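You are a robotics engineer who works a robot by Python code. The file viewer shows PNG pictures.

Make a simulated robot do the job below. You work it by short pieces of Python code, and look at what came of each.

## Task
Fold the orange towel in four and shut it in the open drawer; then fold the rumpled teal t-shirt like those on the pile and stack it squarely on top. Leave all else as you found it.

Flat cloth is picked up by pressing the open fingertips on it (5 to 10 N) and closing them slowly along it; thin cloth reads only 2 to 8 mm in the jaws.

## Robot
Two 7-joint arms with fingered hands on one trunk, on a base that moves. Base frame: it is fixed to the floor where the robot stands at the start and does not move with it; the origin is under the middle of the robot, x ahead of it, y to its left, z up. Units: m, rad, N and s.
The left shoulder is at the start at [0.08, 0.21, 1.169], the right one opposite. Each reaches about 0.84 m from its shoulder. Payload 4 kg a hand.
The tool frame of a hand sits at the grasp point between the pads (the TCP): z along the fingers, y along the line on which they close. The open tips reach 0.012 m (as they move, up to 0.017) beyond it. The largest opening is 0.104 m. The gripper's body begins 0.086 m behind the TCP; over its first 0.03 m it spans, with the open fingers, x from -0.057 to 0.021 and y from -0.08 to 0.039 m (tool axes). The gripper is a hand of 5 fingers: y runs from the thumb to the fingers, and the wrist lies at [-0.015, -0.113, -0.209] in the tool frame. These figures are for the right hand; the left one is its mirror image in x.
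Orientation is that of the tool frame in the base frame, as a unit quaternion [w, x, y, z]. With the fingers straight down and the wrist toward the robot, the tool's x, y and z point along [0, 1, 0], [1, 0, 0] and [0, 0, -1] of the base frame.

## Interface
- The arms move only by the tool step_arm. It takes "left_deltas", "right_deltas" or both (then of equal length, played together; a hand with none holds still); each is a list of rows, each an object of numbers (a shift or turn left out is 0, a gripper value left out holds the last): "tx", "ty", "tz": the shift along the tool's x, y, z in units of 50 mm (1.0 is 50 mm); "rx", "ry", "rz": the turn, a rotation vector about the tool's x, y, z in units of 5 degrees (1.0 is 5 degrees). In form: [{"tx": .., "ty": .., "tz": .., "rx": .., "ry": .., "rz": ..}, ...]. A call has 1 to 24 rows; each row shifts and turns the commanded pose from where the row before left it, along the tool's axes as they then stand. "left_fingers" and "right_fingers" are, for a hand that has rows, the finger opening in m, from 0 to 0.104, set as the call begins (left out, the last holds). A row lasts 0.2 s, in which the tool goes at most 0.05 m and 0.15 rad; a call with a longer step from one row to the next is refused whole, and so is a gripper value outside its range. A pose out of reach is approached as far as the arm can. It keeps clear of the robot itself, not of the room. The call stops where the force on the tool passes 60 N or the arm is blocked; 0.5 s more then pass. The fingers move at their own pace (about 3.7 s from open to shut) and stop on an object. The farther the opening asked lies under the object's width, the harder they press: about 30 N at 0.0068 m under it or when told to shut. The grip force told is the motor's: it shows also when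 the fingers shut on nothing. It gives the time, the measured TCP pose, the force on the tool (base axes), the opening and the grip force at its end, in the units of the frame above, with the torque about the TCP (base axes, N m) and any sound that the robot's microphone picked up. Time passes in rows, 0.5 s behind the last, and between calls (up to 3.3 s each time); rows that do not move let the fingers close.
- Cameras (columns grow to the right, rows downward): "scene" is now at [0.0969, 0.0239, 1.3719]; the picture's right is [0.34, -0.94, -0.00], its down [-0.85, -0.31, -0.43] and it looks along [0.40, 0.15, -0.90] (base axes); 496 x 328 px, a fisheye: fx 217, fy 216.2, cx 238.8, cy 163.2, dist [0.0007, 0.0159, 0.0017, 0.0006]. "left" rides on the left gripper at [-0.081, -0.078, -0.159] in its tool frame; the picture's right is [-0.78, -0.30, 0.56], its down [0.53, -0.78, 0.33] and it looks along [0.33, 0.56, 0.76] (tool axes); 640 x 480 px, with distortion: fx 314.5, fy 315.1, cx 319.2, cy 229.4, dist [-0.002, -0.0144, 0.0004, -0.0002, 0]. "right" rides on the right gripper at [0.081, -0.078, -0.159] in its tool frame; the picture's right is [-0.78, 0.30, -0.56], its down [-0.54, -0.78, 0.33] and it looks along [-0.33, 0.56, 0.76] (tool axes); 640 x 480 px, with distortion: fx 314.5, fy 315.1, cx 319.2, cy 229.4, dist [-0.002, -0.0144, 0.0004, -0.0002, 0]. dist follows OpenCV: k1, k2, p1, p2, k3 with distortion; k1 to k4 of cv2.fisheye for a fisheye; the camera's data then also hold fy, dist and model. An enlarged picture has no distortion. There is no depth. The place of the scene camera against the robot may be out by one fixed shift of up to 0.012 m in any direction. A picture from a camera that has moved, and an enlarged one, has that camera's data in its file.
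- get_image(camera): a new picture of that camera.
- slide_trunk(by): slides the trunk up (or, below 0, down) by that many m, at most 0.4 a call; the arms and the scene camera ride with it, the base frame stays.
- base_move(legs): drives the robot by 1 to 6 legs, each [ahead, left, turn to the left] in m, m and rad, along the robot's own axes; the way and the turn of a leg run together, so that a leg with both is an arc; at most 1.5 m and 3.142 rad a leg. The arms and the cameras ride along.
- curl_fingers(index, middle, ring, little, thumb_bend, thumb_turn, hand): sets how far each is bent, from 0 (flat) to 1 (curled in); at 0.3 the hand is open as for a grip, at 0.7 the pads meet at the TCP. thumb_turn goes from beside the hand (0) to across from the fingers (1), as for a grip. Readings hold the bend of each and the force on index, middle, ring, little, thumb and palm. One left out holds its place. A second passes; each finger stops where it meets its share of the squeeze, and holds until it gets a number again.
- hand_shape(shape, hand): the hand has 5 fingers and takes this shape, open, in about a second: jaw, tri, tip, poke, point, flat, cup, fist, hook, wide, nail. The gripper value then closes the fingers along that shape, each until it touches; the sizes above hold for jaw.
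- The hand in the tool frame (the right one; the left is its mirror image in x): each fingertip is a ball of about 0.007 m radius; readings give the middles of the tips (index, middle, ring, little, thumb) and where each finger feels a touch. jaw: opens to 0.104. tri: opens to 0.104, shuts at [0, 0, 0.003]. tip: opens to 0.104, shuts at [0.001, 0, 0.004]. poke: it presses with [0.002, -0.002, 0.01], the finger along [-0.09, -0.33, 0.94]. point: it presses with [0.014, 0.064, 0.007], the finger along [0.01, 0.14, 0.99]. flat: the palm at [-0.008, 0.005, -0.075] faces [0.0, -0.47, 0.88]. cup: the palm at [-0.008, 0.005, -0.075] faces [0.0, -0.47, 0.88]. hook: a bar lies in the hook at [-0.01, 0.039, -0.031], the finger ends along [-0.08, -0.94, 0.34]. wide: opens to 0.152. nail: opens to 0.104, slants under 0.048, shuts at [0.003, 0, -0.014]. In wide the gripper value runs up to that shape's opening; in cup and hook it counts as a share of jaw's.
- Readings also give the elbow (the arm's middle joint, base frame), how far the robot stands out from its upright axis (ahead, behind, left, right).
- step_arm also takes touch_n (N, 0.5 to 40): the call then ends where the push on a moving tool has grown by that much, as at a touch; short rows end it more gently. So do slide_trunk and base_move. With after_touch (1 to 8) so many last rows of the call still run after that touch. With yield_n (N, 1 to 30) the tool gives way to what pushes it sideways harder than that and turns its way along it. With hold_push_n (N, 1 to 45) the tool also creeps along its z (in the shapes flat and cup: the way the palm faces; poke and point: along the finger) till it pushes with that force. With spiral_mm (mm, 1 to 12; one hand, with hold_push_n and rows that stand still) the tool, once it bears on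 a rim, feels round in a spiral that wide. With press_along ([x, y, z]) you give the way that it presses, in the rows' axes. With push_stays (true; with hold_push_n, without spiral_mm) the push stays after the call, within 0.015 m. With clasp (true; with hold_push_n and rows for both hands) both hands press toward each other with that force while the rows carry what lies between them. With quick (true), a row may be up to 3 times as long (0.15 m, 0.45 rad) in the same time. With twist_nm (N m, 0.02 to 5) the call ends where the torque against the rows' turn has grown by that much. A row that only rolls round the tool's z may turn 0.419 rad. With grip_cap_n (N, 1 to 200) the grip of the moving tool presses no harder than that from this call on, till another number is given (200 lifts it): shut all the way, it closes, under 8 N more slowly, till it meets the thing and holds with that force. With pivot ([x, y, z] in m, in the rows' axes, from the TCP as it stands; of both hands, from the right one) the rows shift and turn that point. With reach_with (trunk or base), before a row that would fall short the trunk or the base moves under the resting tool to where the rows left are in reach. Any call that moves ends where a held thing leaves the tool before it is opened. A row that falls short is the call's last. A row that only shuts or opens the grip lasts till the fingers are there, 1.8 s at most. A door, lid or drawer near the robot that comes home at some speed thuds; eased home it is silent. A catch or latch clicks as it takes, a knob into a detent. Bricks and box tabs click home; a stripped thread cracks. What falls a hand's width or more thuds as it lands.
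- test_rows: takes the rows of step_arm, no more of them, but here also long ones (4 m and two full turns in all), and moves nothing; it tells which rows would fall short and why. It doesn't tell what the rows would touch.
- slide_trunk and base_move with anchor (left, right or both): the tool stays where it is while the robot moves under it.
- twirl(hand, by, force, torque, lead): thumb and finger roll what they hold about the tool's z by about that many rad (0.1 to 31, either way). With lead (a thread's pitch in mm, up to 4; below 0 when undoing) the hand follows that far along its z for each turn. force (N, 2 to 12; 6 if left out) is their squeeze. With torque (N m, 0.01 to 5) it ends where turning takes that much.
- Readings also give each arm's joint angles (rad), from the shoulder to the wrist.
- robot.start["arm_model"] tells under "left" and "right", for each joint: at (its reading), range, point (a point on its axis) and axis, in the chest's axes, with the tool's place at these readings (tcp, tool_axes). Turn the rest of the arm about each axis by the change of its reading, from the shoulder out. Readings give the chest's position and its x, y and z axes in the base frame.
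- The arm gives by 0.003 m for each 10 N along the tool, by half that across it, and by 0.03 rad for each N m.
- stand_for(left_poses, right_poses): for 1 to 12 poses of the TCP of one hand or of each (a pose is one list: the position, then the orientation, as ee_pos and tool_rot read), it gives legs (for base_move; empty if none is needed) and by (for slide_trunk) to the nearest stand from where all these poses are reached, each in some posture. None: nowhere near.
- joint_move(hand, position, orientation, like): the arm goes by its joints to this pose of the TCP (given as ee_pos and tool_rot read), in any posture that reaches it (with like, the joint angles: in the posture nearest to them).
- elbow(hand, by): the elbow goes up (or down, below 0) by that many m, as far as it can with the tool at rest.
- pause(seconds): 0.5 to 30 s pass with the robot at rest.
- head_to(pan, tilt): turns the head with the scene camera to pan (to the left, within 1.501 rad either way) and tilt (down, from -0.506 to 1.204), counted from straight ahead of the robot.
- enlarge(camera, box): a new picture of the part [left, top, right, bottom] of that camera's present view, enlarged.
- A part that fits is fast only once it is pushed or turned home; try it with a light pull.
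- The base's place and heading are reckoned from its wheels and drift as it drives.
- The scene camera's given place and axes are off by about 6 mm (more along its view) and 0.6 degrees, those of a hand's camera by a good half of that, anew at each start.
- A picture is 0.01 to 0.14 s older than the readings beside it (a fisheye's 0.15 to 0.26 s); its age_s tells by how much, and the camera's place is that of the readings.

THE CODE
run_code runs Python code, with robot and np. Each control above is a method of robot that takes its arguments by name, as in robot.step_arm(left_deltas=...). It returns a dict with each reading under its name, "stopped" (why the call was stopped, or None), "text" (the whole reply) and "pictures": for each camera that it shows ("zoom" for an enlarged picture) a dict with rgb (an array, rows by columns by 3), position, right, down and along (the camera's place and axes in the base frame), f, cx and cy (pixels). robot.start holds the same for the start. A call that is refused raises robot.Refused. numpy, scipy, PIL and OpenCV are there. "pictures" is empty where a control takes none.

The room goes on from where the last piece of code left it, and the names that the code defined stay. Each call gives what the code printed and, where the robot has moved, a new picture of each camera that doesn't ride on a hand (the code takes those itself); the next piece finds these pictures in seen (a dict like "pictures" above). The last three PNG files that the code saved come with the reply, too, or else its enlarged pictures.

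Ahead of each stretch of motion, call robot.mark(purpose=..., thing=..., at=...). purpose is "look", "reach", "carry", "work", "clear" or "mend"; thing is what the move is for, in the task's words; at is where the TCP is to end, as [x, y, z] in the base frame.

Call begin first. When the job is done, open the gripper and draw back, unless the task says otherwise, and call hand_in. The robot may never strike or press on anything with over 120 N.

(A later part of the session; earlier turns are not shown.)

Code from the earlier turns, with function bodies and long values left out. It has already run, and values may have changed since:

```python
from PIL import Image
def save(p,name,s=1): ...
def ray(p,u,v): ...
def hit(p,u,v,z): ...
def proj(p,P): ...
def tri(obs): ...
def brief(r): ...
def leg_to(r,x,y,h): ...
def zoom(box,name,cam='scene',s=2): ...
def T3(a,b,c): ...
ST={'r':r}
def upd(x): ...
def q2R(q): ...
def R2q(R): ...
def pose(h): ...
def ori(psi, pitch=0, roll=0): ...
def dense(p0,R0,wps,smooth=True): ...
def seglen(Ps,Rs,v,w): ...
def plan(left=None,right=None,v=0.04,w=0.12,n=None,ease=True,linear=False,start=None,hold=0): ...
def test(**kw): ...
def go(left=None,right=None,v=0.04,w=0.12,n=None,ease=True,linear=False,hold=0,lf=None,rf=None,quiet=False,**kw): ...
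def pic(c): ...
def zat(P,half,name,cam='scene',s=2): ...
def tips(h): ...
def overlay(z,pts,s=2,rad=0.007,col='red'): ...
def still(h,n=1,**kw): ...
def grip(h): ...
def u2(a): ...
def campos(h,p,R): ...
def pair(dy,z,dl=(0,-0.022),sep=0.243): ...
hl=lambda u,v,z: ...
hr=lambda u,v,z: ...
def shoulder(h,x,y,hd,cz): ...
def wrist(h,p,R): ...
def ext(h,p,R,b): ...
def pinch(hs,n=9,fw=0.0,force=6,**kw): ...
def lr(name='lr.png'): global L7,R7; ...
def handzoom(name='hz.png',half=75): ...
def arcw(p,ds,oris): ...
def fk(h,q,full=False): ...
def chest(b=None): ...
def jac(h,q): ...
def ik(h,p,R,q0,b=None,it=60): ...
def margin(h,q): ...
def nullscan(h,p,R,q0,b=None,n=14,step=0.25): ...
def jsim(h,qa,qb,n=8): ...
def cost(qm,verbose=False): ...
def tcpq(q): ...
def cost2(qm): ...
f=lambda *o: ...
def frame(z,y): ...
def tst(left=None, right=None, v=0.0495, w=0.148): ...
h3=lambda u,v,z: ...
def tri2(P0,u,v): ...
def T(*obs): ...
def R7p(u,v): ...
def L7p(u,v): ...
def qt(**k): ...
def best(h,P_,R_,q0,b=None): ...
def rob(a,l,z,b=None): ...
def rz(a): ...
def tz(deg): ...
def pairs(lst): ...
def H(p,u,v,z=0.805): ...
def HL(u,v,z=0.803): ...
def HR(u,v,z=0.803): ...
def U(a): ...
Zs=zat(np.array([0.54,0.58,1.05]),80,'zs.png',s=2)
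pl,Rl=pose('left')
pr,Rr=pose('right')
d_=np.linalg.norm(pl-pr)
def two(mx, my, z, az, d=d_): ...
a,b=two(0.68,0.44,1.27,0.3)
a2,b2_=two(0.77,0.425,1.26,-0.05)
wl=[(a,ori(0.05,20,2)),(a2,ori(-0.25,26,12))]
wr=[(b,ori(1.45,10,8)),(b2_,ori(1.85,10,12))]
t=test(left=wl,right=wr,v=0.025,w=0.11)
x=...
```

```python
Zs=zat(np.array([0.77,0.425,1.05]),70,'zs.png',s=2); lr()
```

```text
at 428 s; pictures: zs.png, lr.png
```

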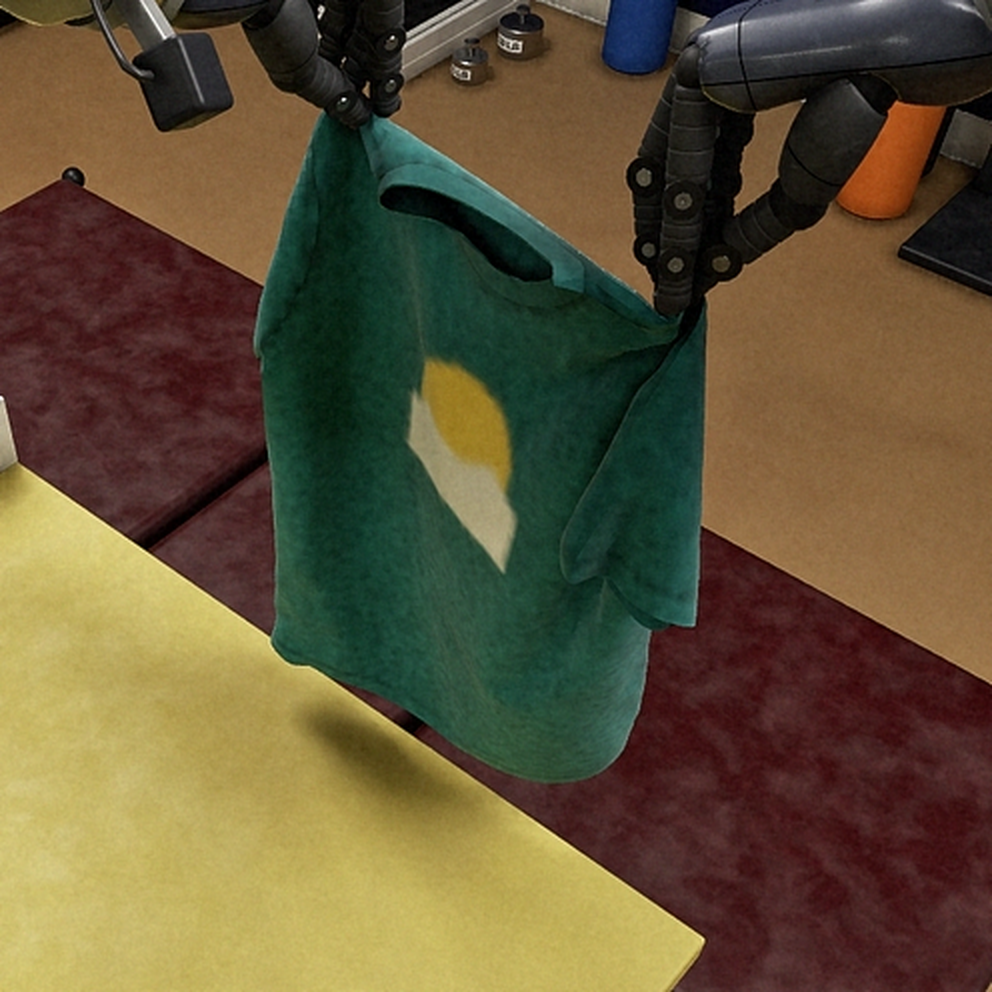

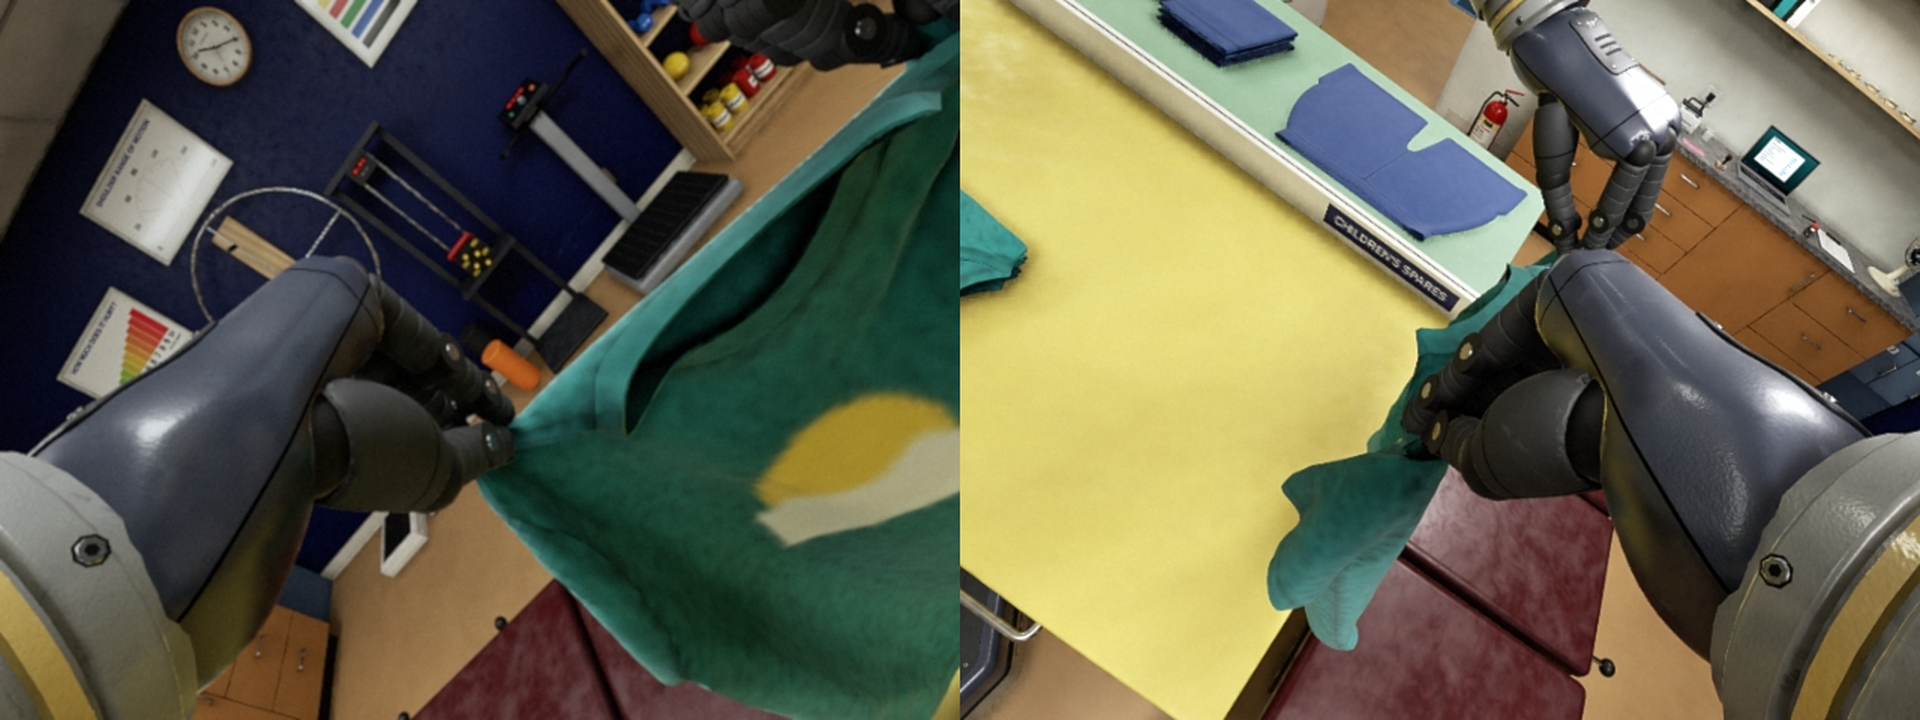

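```python
P=[(0.782,0.425,1.205),(0.72,0.43,1.165),(0.63,0.435,1.10),(0.52,0.44,0.99),(0.43,0.447,0.89),(0.375,0.45,0.826)]
OL=[ori(-0.25,26,12),ori(-0.28,22,8),ori(-0.3,18,4),ori(-0.35,12,0),ori(-0.42,8,0),ori(-0.48,5,0)]
OR=[ori(1.85,10,12),ori(1.85,10,12),ori(1.8,8,12),ori(1.7,6,12),ori(1.4,5,10),ori(1.05,5,8)]
wl=[(two(*p_,-0.05)[0],o) for p_,o in zip(P,OL)]; wr=[(two(*p_,-0.05)[1],o) for p_,o in zip(P,OR)]
t=test(left=wl,right=wr,v=0.03)
if 'every row is in reach' in t['text']:
    robot.mark(purpose='work',thing='teal t-shirt',at=wr[-1][0].tolist())
    x=go(left=wl,right=wr,v=0.03); print(np.round(x['left_joint angles'],2),np.round(x['right_joint angles'],2))
    Zs=zat(np.array([0.55,0.45,0.8]),75,'zs.png',s=2); lr()
```

```text
23 rows: every row is in reach
left fingertips at the last pose, as now bent (base frame): [[0.382, 0.539, 0.821], [0.383, 0.558, 0.823], [0.391, 0.574, 0.826], [0.399, 0.586, 0.839], [0.374, 0.549, 0.823]]
right fingertips at the last pose, as now bent (base frame): [[0.363, 0.357, 0.824], [0.381, 0.352, 0.819], [0.392, 0.34, 0.822], [0.408, 0.332, 0.832], [0.371, 0.351, 0.824]]
{'t': 433.6, 'stopped': None, 'left_ee_pos': [0.3788, 0.5488, 0.8267], 'left_ft_force': [-1.6, -0.6, 0.2], 'left_opening': 0.0, 'right_ee_pos': [0.3696, 0.3534, 0.8253], 'right_ft_force': [-0.1, -1.1, 0.3], 'right_opening': 0.0, 'robot x, y, heading': [0.2439, -0.0008, 0.814]}
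  > left joints allow a turn about the tool's z of: [0.524, -3.84]
  > right joints allow a turn about the tool's z of: [1.745, -0.524]
left err [-0.0011  0.0005  0.0007] roterr 0.1 rows 23
right err [-0.0005  0.0017 -0.0007] roterr 0.1 rows 23
[ 0.82  0.71 -1.08  0.62  1.49 -1.2  -1.85] [-0.56  0.18 -0.68  1.16 -0.58 -0.86  1.36]
at 434 s; pictures: scene, zs.png, lr.png
```

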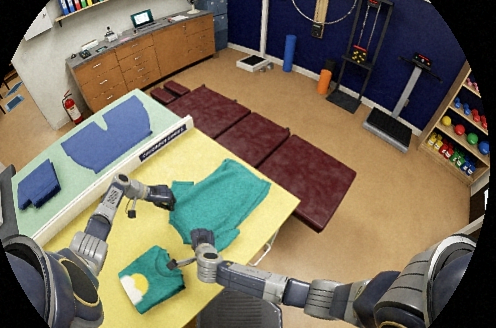

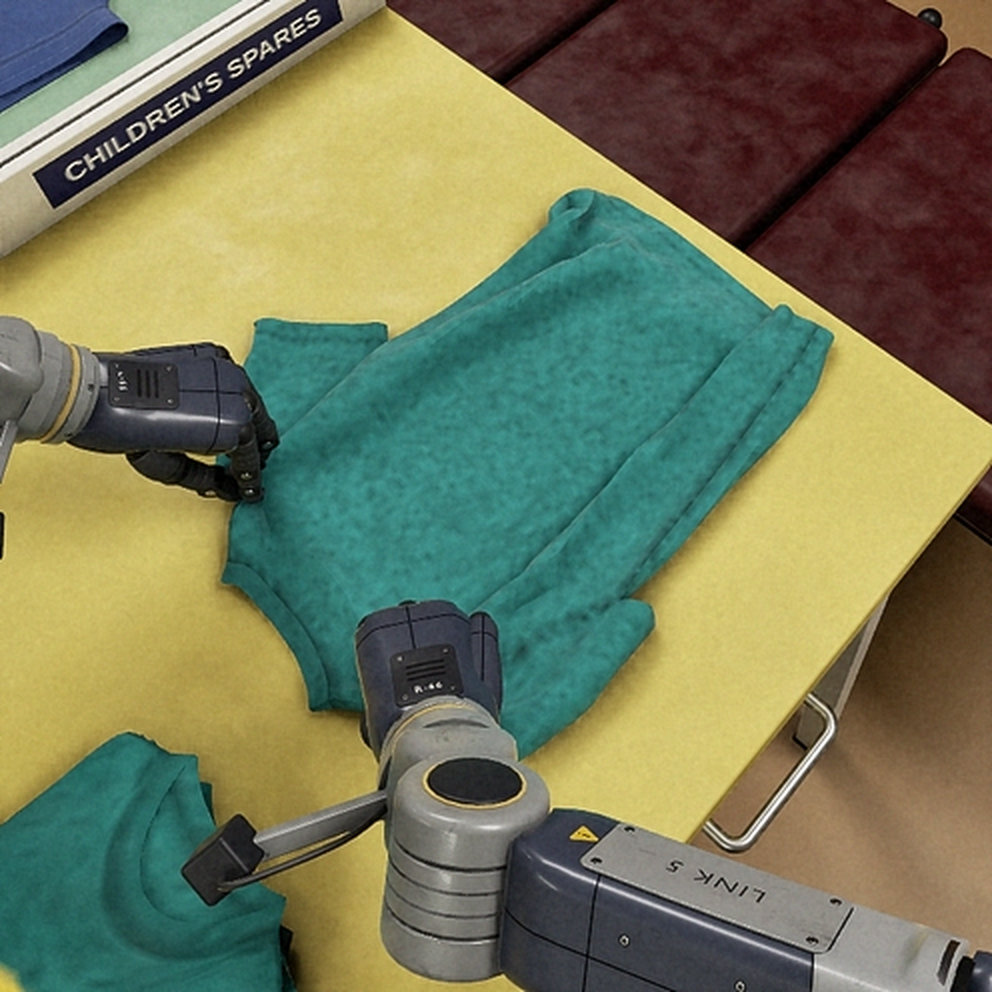

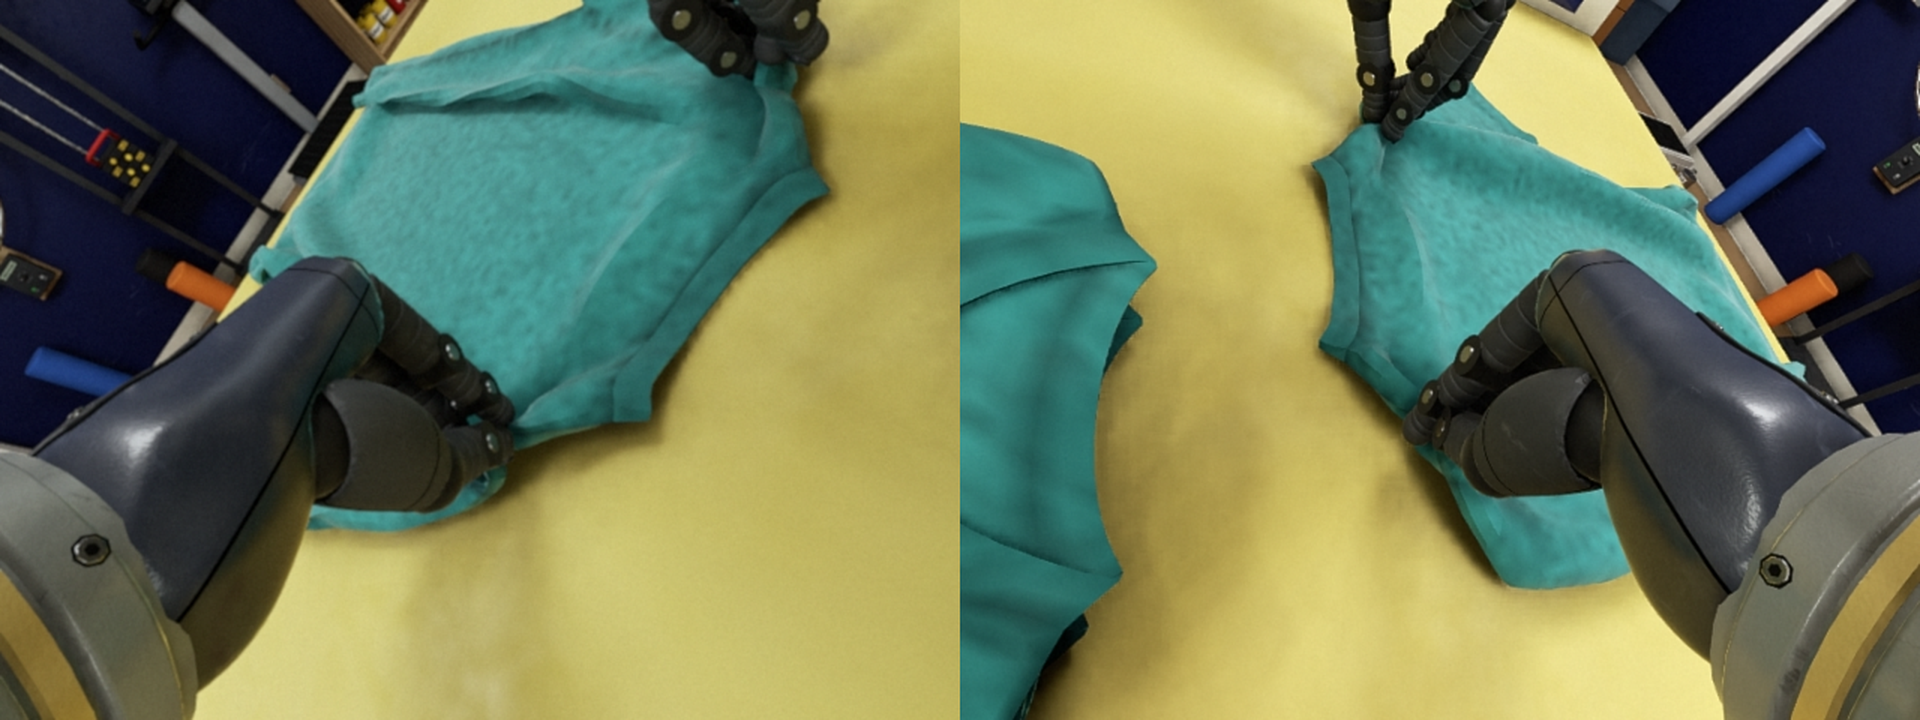

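```python
pl,Rl=pose('left'); pr,Rr=pose('right')
robot.mark(purpose='clear',thing='teal t-shirt',at=[0.78,0.42,1.0])
still(['left','right'],1,left_fingers=0.036,right_fingers=0.036)
hd=0.814
wl=[(pl+[0,0,0.04],Rl),(rob(0.46,0.28,1.0),ori(hd-0.15,8,0))]
wr=[(pr+[0,0,0.04],Rr),(rob(0.44,-0.26,1.0),ori(hd+0.15,8,0))]
t=test(left=wl,right=wr,v=0.045)
if 'every row is in reach' in t['text']:
    x=go(left=wl,right=wr,v=0.045); print(np.round(x['left_joint angles'],2),np.round(x['right_joint angles'],2))
    robot.mark(purpose='reach',thing='teal t-shirt',at=[0.73,0.33,0.815])
    x=upd(robot.base_move(legs=[leg_to(x,0.55,0.0,1.58)])); brief(x)
    Zs=zat(np.array([0.55,0.45,0.8]),80,'zs.png',s=2); lr()
```

```text
{'t': 434.9, 'stopped': None, 'left_ee_pos': [0.3787, 0.5488, 0.8266], 'left_ft_force': [-1.9, -0.6, 0.1], 'left_opening': 0.0366, 'right_ee_pos': [0.3695, 0.3531, 0.8256], 'right_ft_force': [0.0, -1.2, 0.8], 'right_opening': 0.0361, 'robot x, y, heading': [0.2439, -0.0008, 0.814]}
  > left joints allow a turn about the tool's z of: [0.524, -3.84]
  > right joints allow a turn about the tool's z of: [1.745, -0.524]
18 rows: every row is in reach
left fingertips at the last pose, as now bent (base frame): [[0.38, 0.536, 0.999], [0.369, 0.55, 0.999], [0.36, 0.563, 1.003], [0.35, 0.574, 1.015], [0.336, 0.51, 0.993]]
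right fingertips at the last pose, as now bent (base frame): [[0.744, 0.164, 1.0], [0.758, 0.154, 1.0], [0.77, 0.144, 1.004], [0.783, 0.136, 1.016], [0.719, 0.119, 0.994]]
{'t': 439.6, 'stopped': None, 'left_ee_pos': [0.3568, 0.5255, 0.9988], 'left_ft_force': [-1.1, 0.6, 0.4], 'left_opening': 0.0366, 'right_ee_pos': [0.7338, 0.1395, 1.0], 'right_ft_force': [-1.7, -0.7, -0.6], 'right_opening': 0.0361, 'robot x, y, heading': [0.2439, -0.0008, 0.814]}
  > left joints allow a turn about the tool's z of: [3.491, -1.222]
  > right joints allow a turn about the tool's z of: [1.92, -3.665]
left err [ 0.0006 -0.0004 -0.0012] roterr 0.2 rows 18
right err [-0.0012 -0.0011  0.    ] roterr 0.3 rows 18
[ 1.61  0.02 -1.21  1.88  0.42 -1.21 -0.55] [ 0.08 -0.08  0.29  1.96  0.41 -1.2  -0.52]
{'t': 442.2, 'stopped': None, 'left_ee_pos': [0.2576, 0.4517, 0.999], 'left_ft_force': [-0.4, -1.3, -0.4], 'left_opening': 0.0366, 'right_ee_pos': [0.7977, 0.4444, 1.0009], 'right_ft_force': [0.0, -1.5, -0.7], 'right_opening': 0.0361, 'robot x, y, heading': [0.5465, -0.003, 1.594]}
at 442 s; pictures: scene, zs.png, lr.png
```

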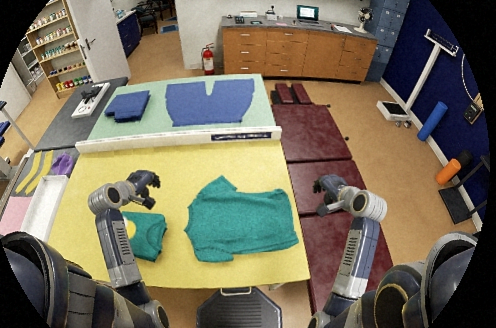

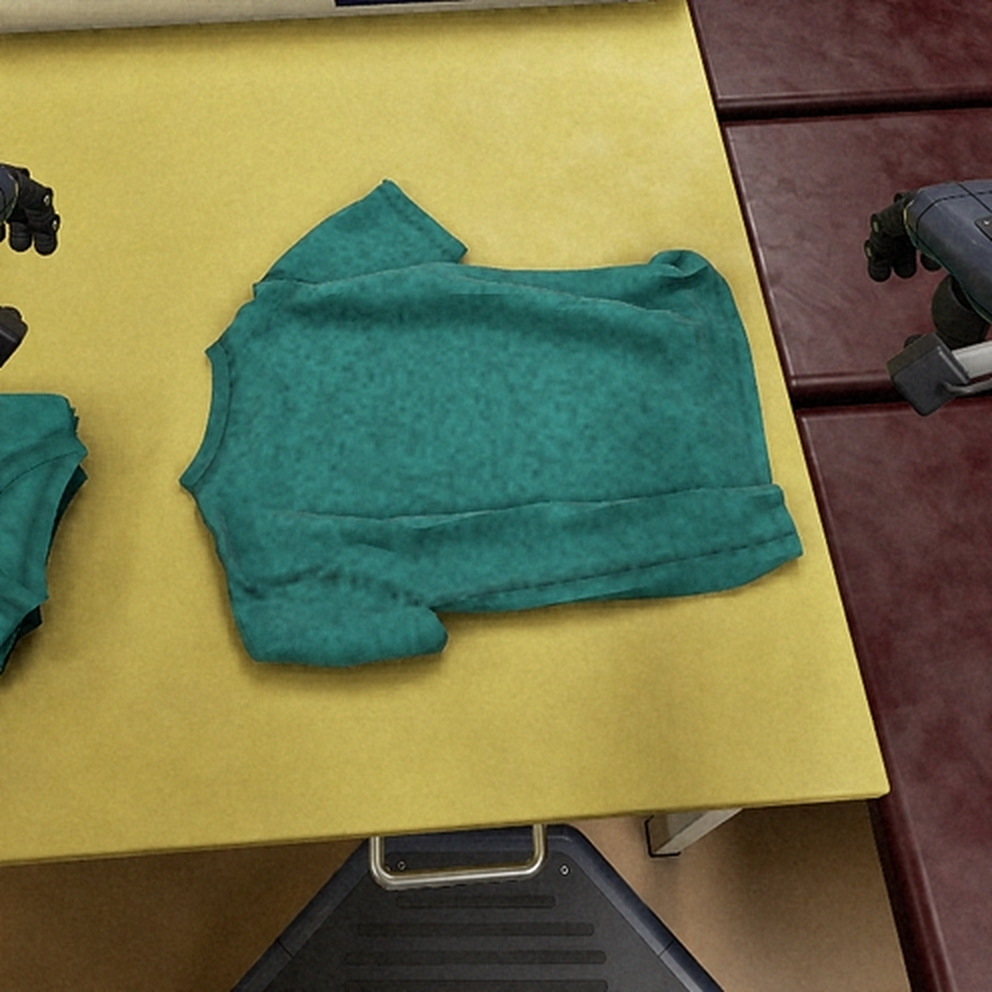

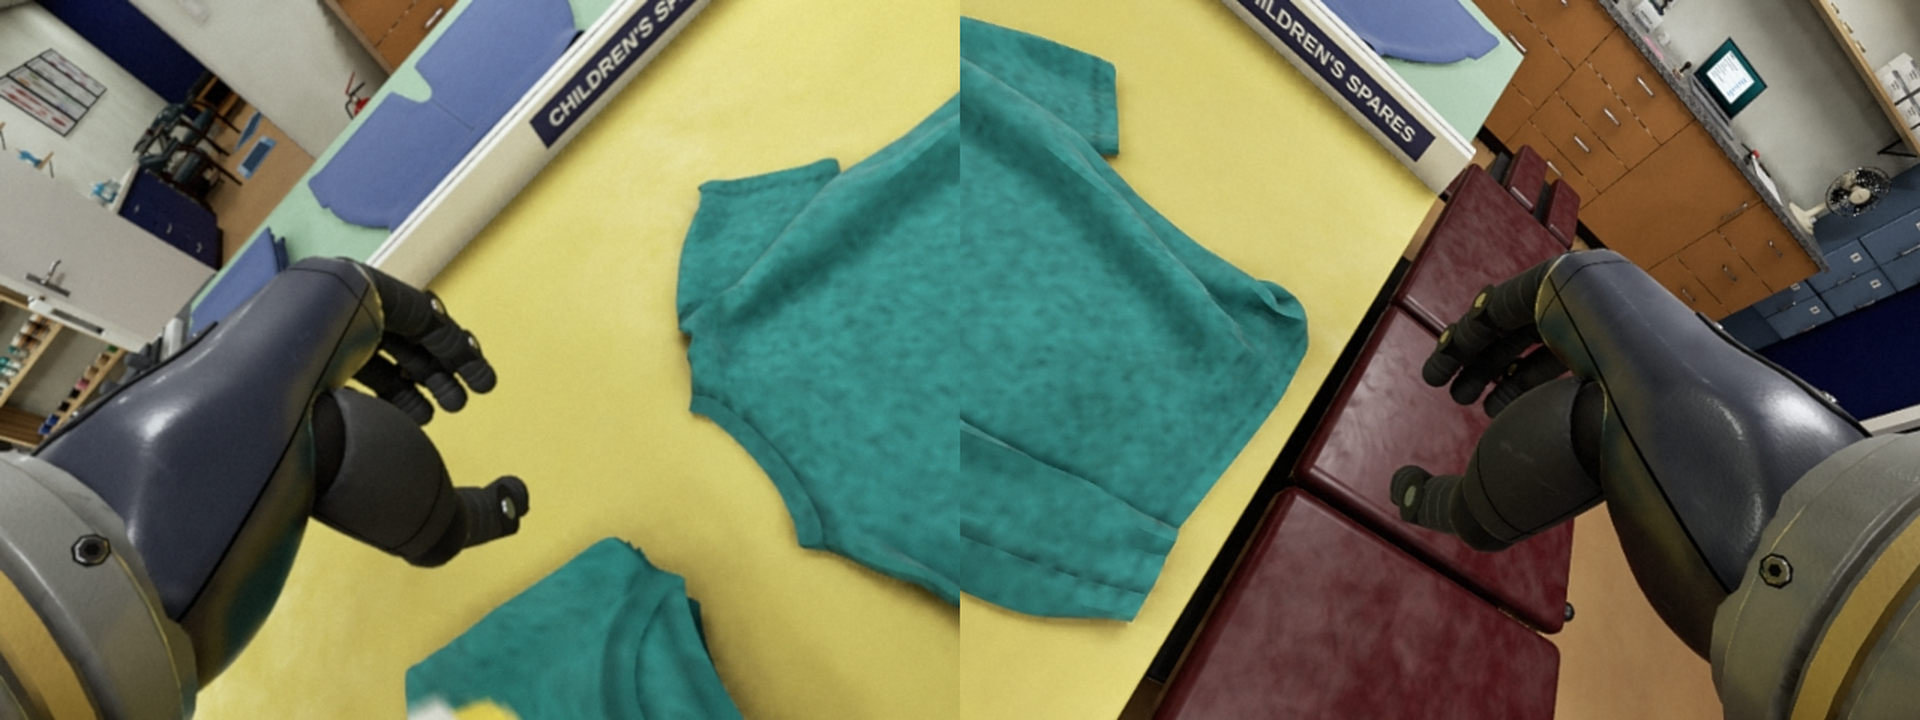

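```python
import cv2
from PIL import ImageDraw
def ortho(p,x0,x1,y0,y1,z=0.805,s=1800,name='o.png',marks=()):
    W=int((x1-x0)*s);Hh=int((y1-y0)*s)
    X,Y=np.meshgrid(x0+np.arange(W)/s,y1-np.arange(Hh)/s)
    uv=proj(p,np.c_[X.ravel(),Y.ravel(),np.full(X.size,z)])
    im=cv2.remap(p['rgb'],uv[:,0].reshape(Hh,W).astype('f4'),uv[:,1].reshape(Hh,W).astype('f4'),cv2.INTER_CUBIC)
    im=Image.fromarray(im); d=ImageDraw.Draw(im,'RGBA')
    for x in np.arange(np.ceil(x0*20)/20,x1,0.05):
        d.line([((x-x0)*s,0),((x-x0)*s,Hh)],fill=(255,255,255,70)); d.text(((x-x0)*s+2,2),f'{x:.2f}',fill=(255,0,0,255))
    for y in np.arange(np.ceil(y0*20)/20,y1,0.05):
        d.line([(0,(y1-y)*s),(W,(y1-y)*s)],fill=(255,255,255,70)); d.text((2,(y1-y)*s+2),f'{y:.2f}',fill=(255,0,0,255))
    for m in marks:
        u,v=(m[0]-x0)*s,(y1-m[1])*s; d.ellipse([u-4,v-4,u+4,v+4],fill=(255,0,0,255))
    im.save(name)
Zs=zat(np.array([0.55,0.45,0.8]),62,'zs.png',s=2)
ortho(Zs,0.25,0.85,0.2,0.72)
ZR=zoom([0,150,320,440],'zr.png','right',2)
print('collar',HL(692,411),HL(801,547),'far cuff',HL(700,187),HL(836,160),HR(1113,65),HR(1117,152))
print('hem near',HR(1132,620),'pleat',HR(1177,530),'hem far',HR(1307,320),HR(1265,281,0.815))
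```

```text
collar [0.327 0.501 0.803] [0.326 0.397 0.803] far cuff [0.458 0.668 0.803] [0.53  0.599 0.803] [0.452 0.676 0.803] [0.525 0.604 0.803]
hem near [0.766 0.36  0.803] pleat [0.754 0.409 0.803] hem far [0.726 0.599 0.803] [0.679 0.592 0.815]
at 442 s; pictures: zs.png, o.png, zr.png
```

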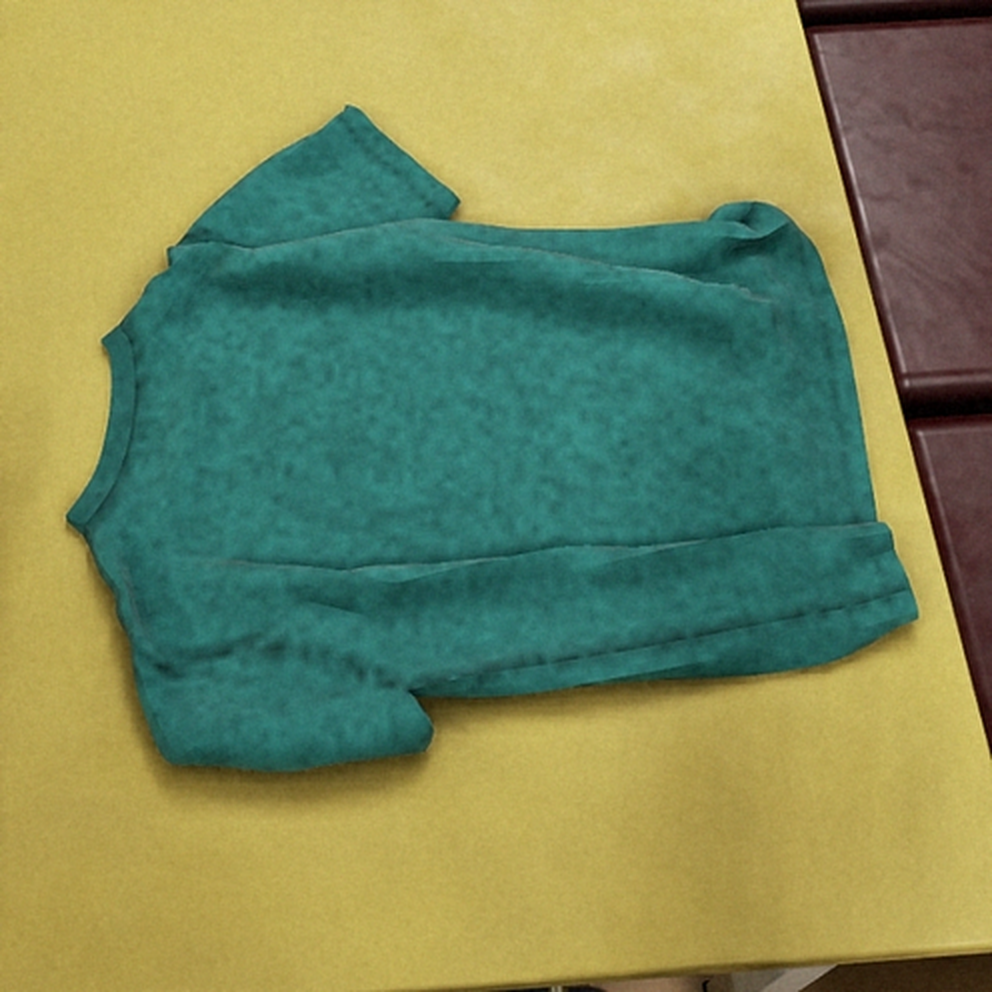

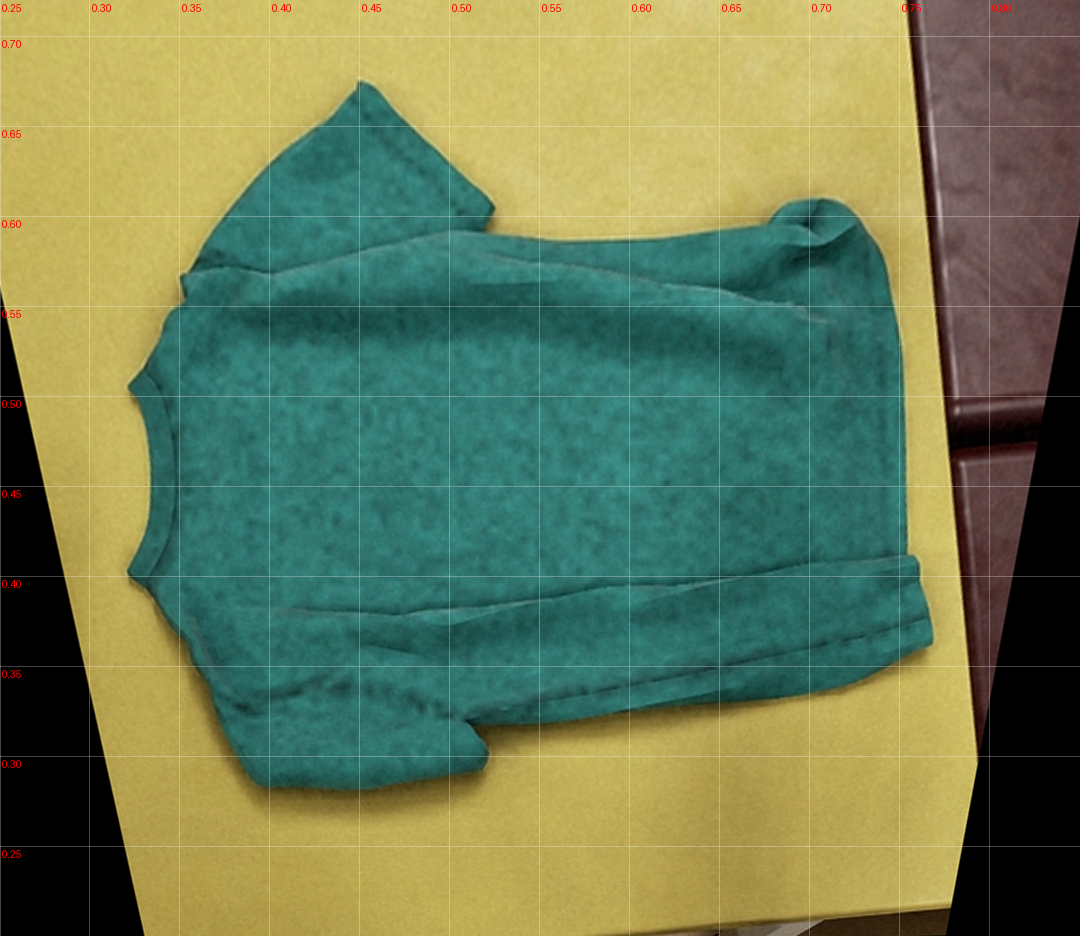

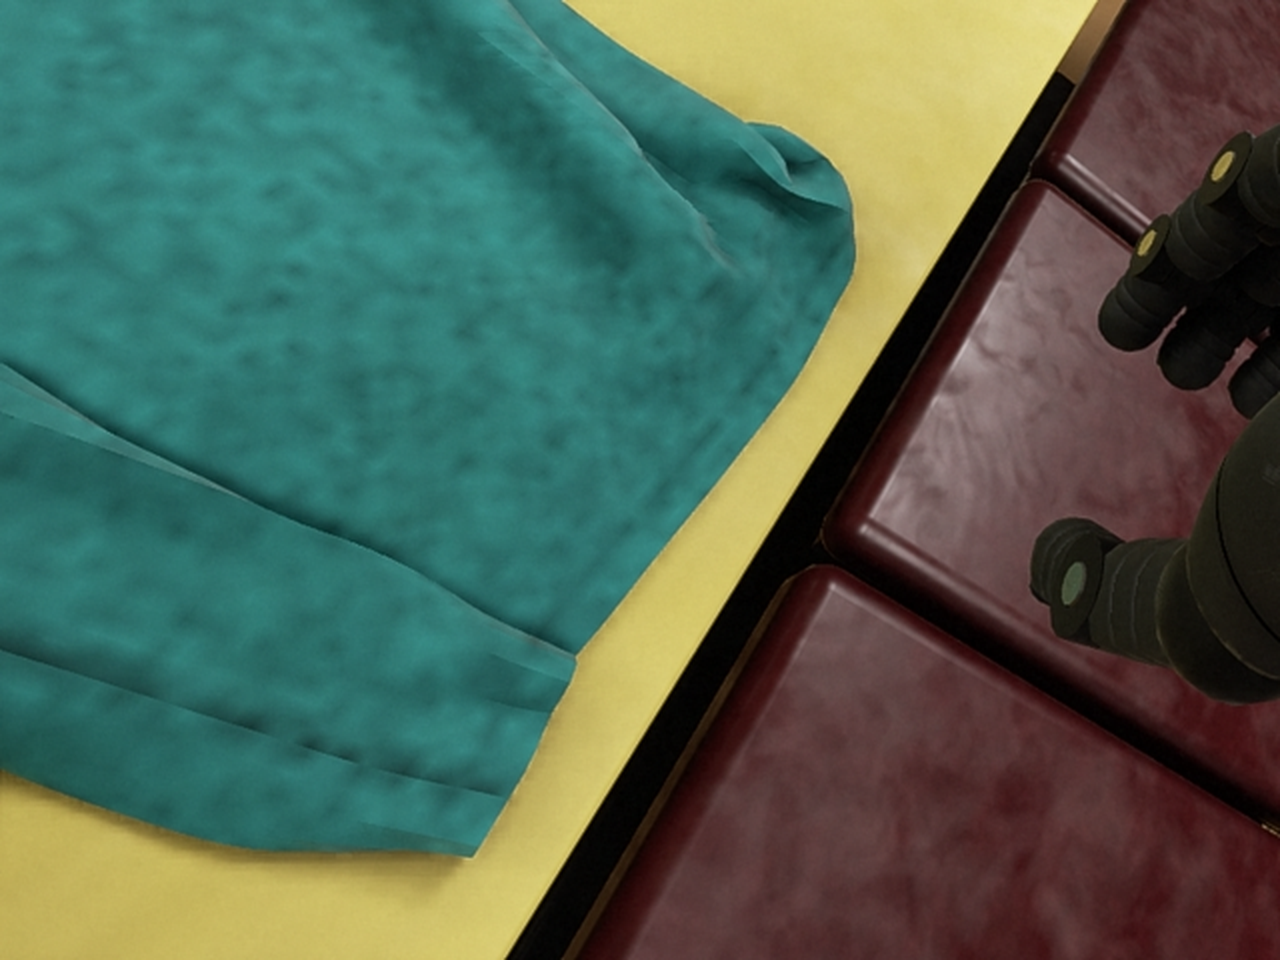

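```python
p=robot.get_image(camera='scene')
print(p.keys())
brief(ST['r'])
```

```text
dict_keys(['stopped', 'text', 'taken', 'pictures'])
{'t': 442.2, 'stopped': None, 'left_ee_pos': [0.2576, 0.4517, 0.999], 'left_ft_force': [-0.4, -1.3, -0.4], 'left_opening': 0.0366, 'right_ee_pos': [0.7977, 0.4444, 1.0009], 'right_ft_force': [0.0, -1.5, -0.7], 'right_opening': 0.0361, 'robot x, y, heading': [0.5465, -0.003, 1.594]}
at 442 s; pictures: none, as the robot has not moved
```

```python
S=pic('scene')
save(S,'s.png') if False else None
Image.fromarray(S['rgb']).resize((1488,984),Image.LANCZOS).save('s.png')
Zs=zat([0.52,0.46,0.8],100,'z.png')
ortho(Zs,0.22,0.86,0.2,0.76,z=0.805,name='o.png')
lr()
```

```text
at 442 s; pictures: z.png, o.png, lr.png
```

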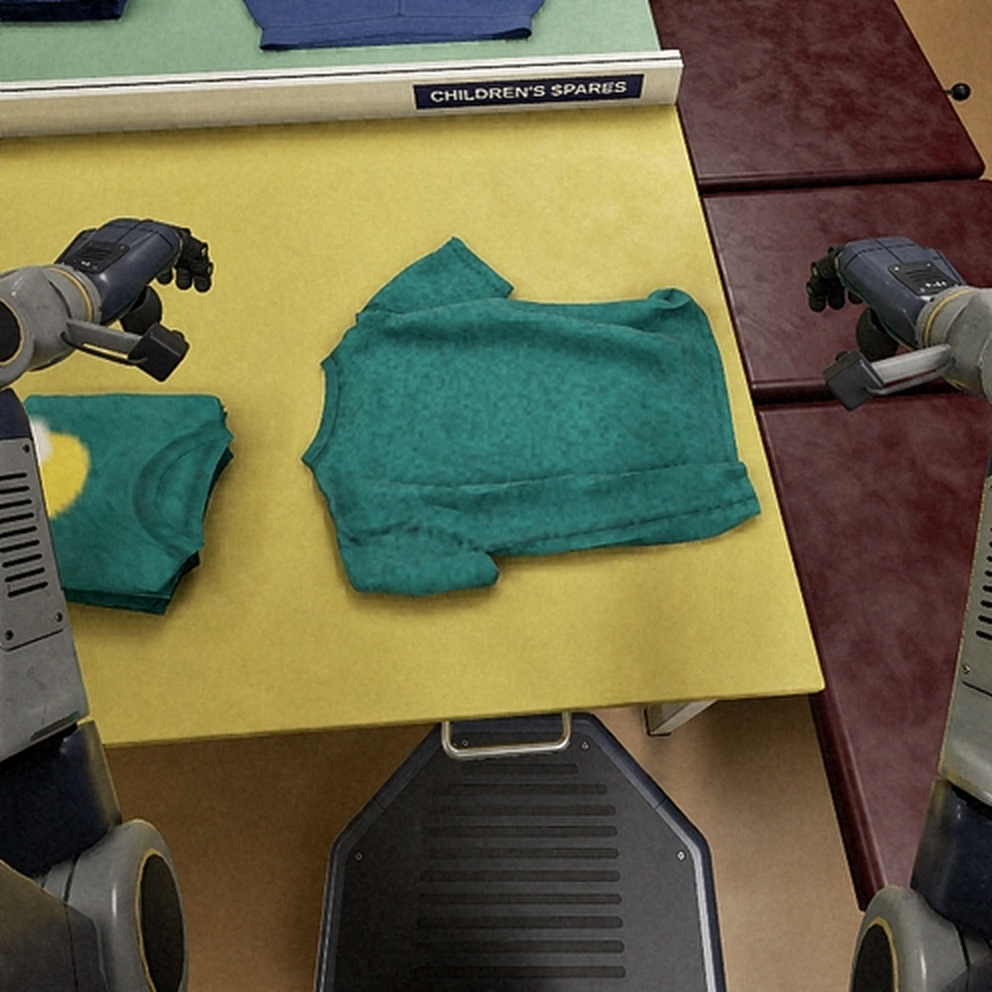

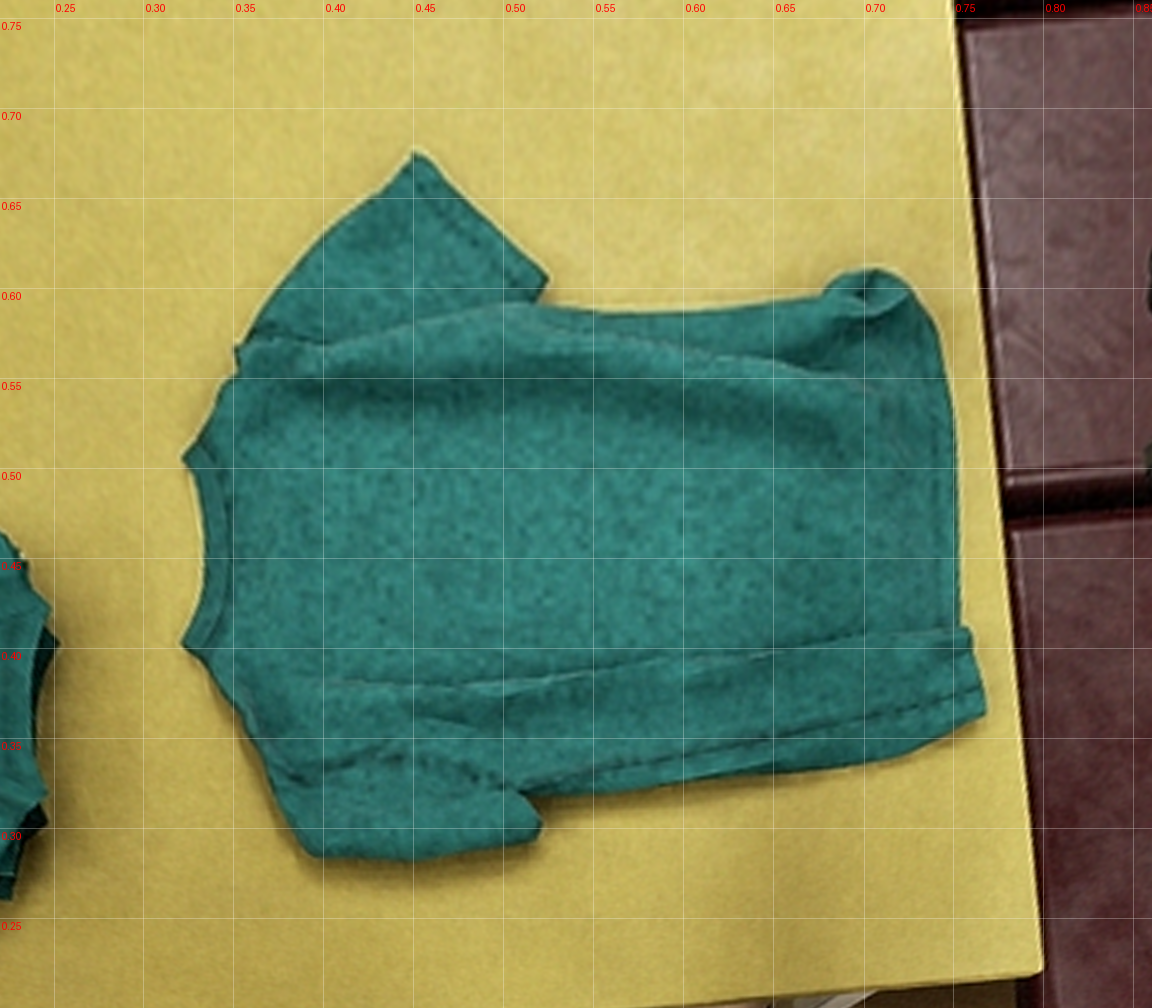

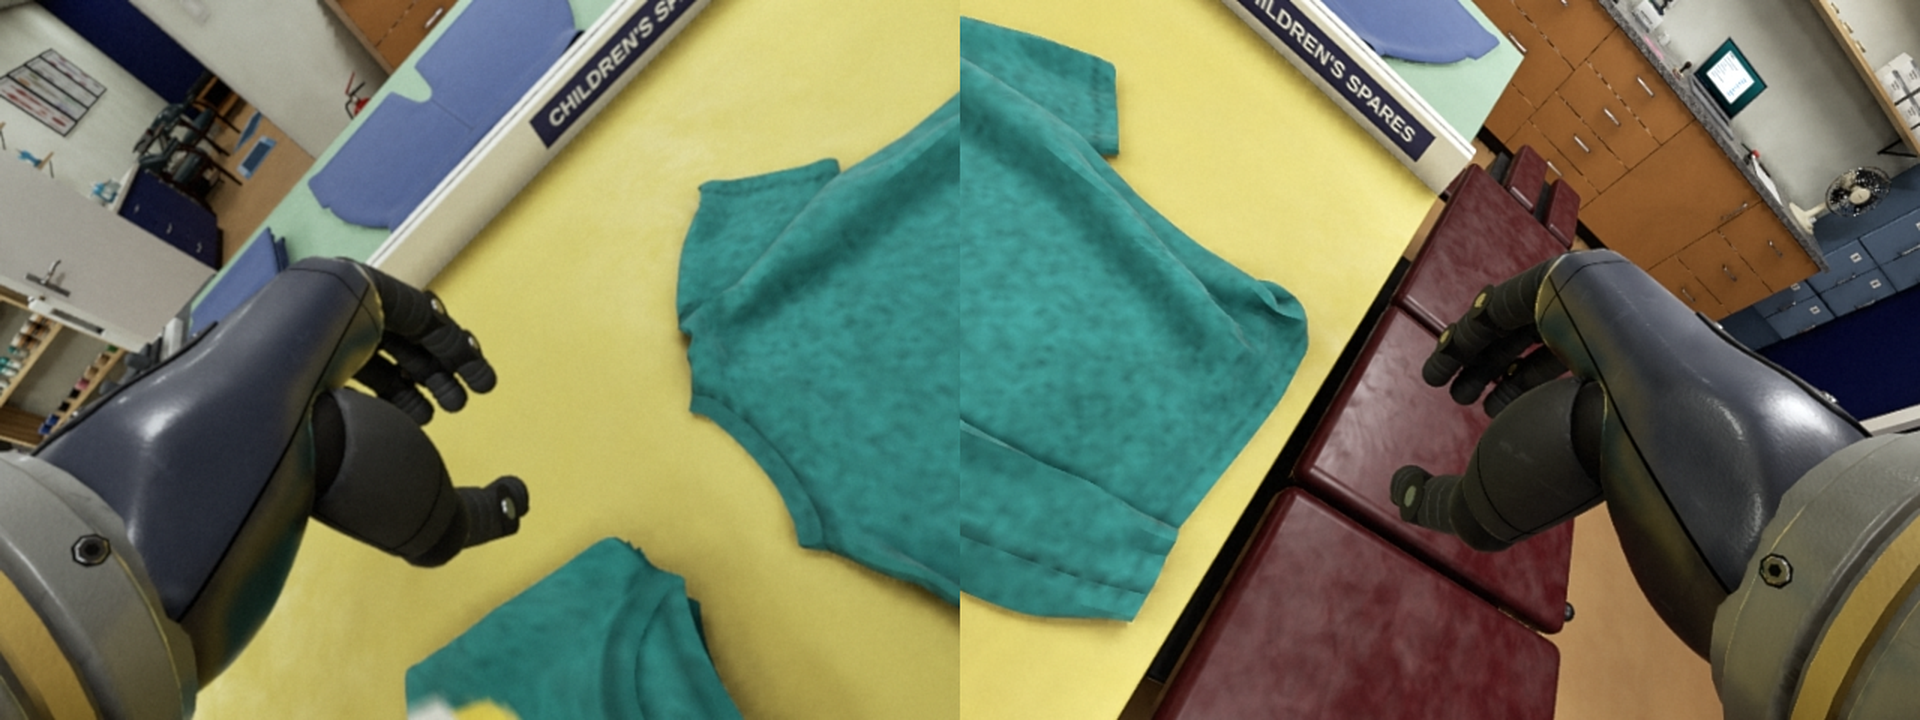

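```python
A1=zat([0.68,0.57,0.81],42,'a1.png')
A2=zat([0.70,0.57,0.81],70,'a2.png',cam='right')
A3=zat([0.72,0.38,0.81],70,'a3.png',cam='right')
```

```text
at 442 s; pictures: a1.png, a2.png, a3.png
```

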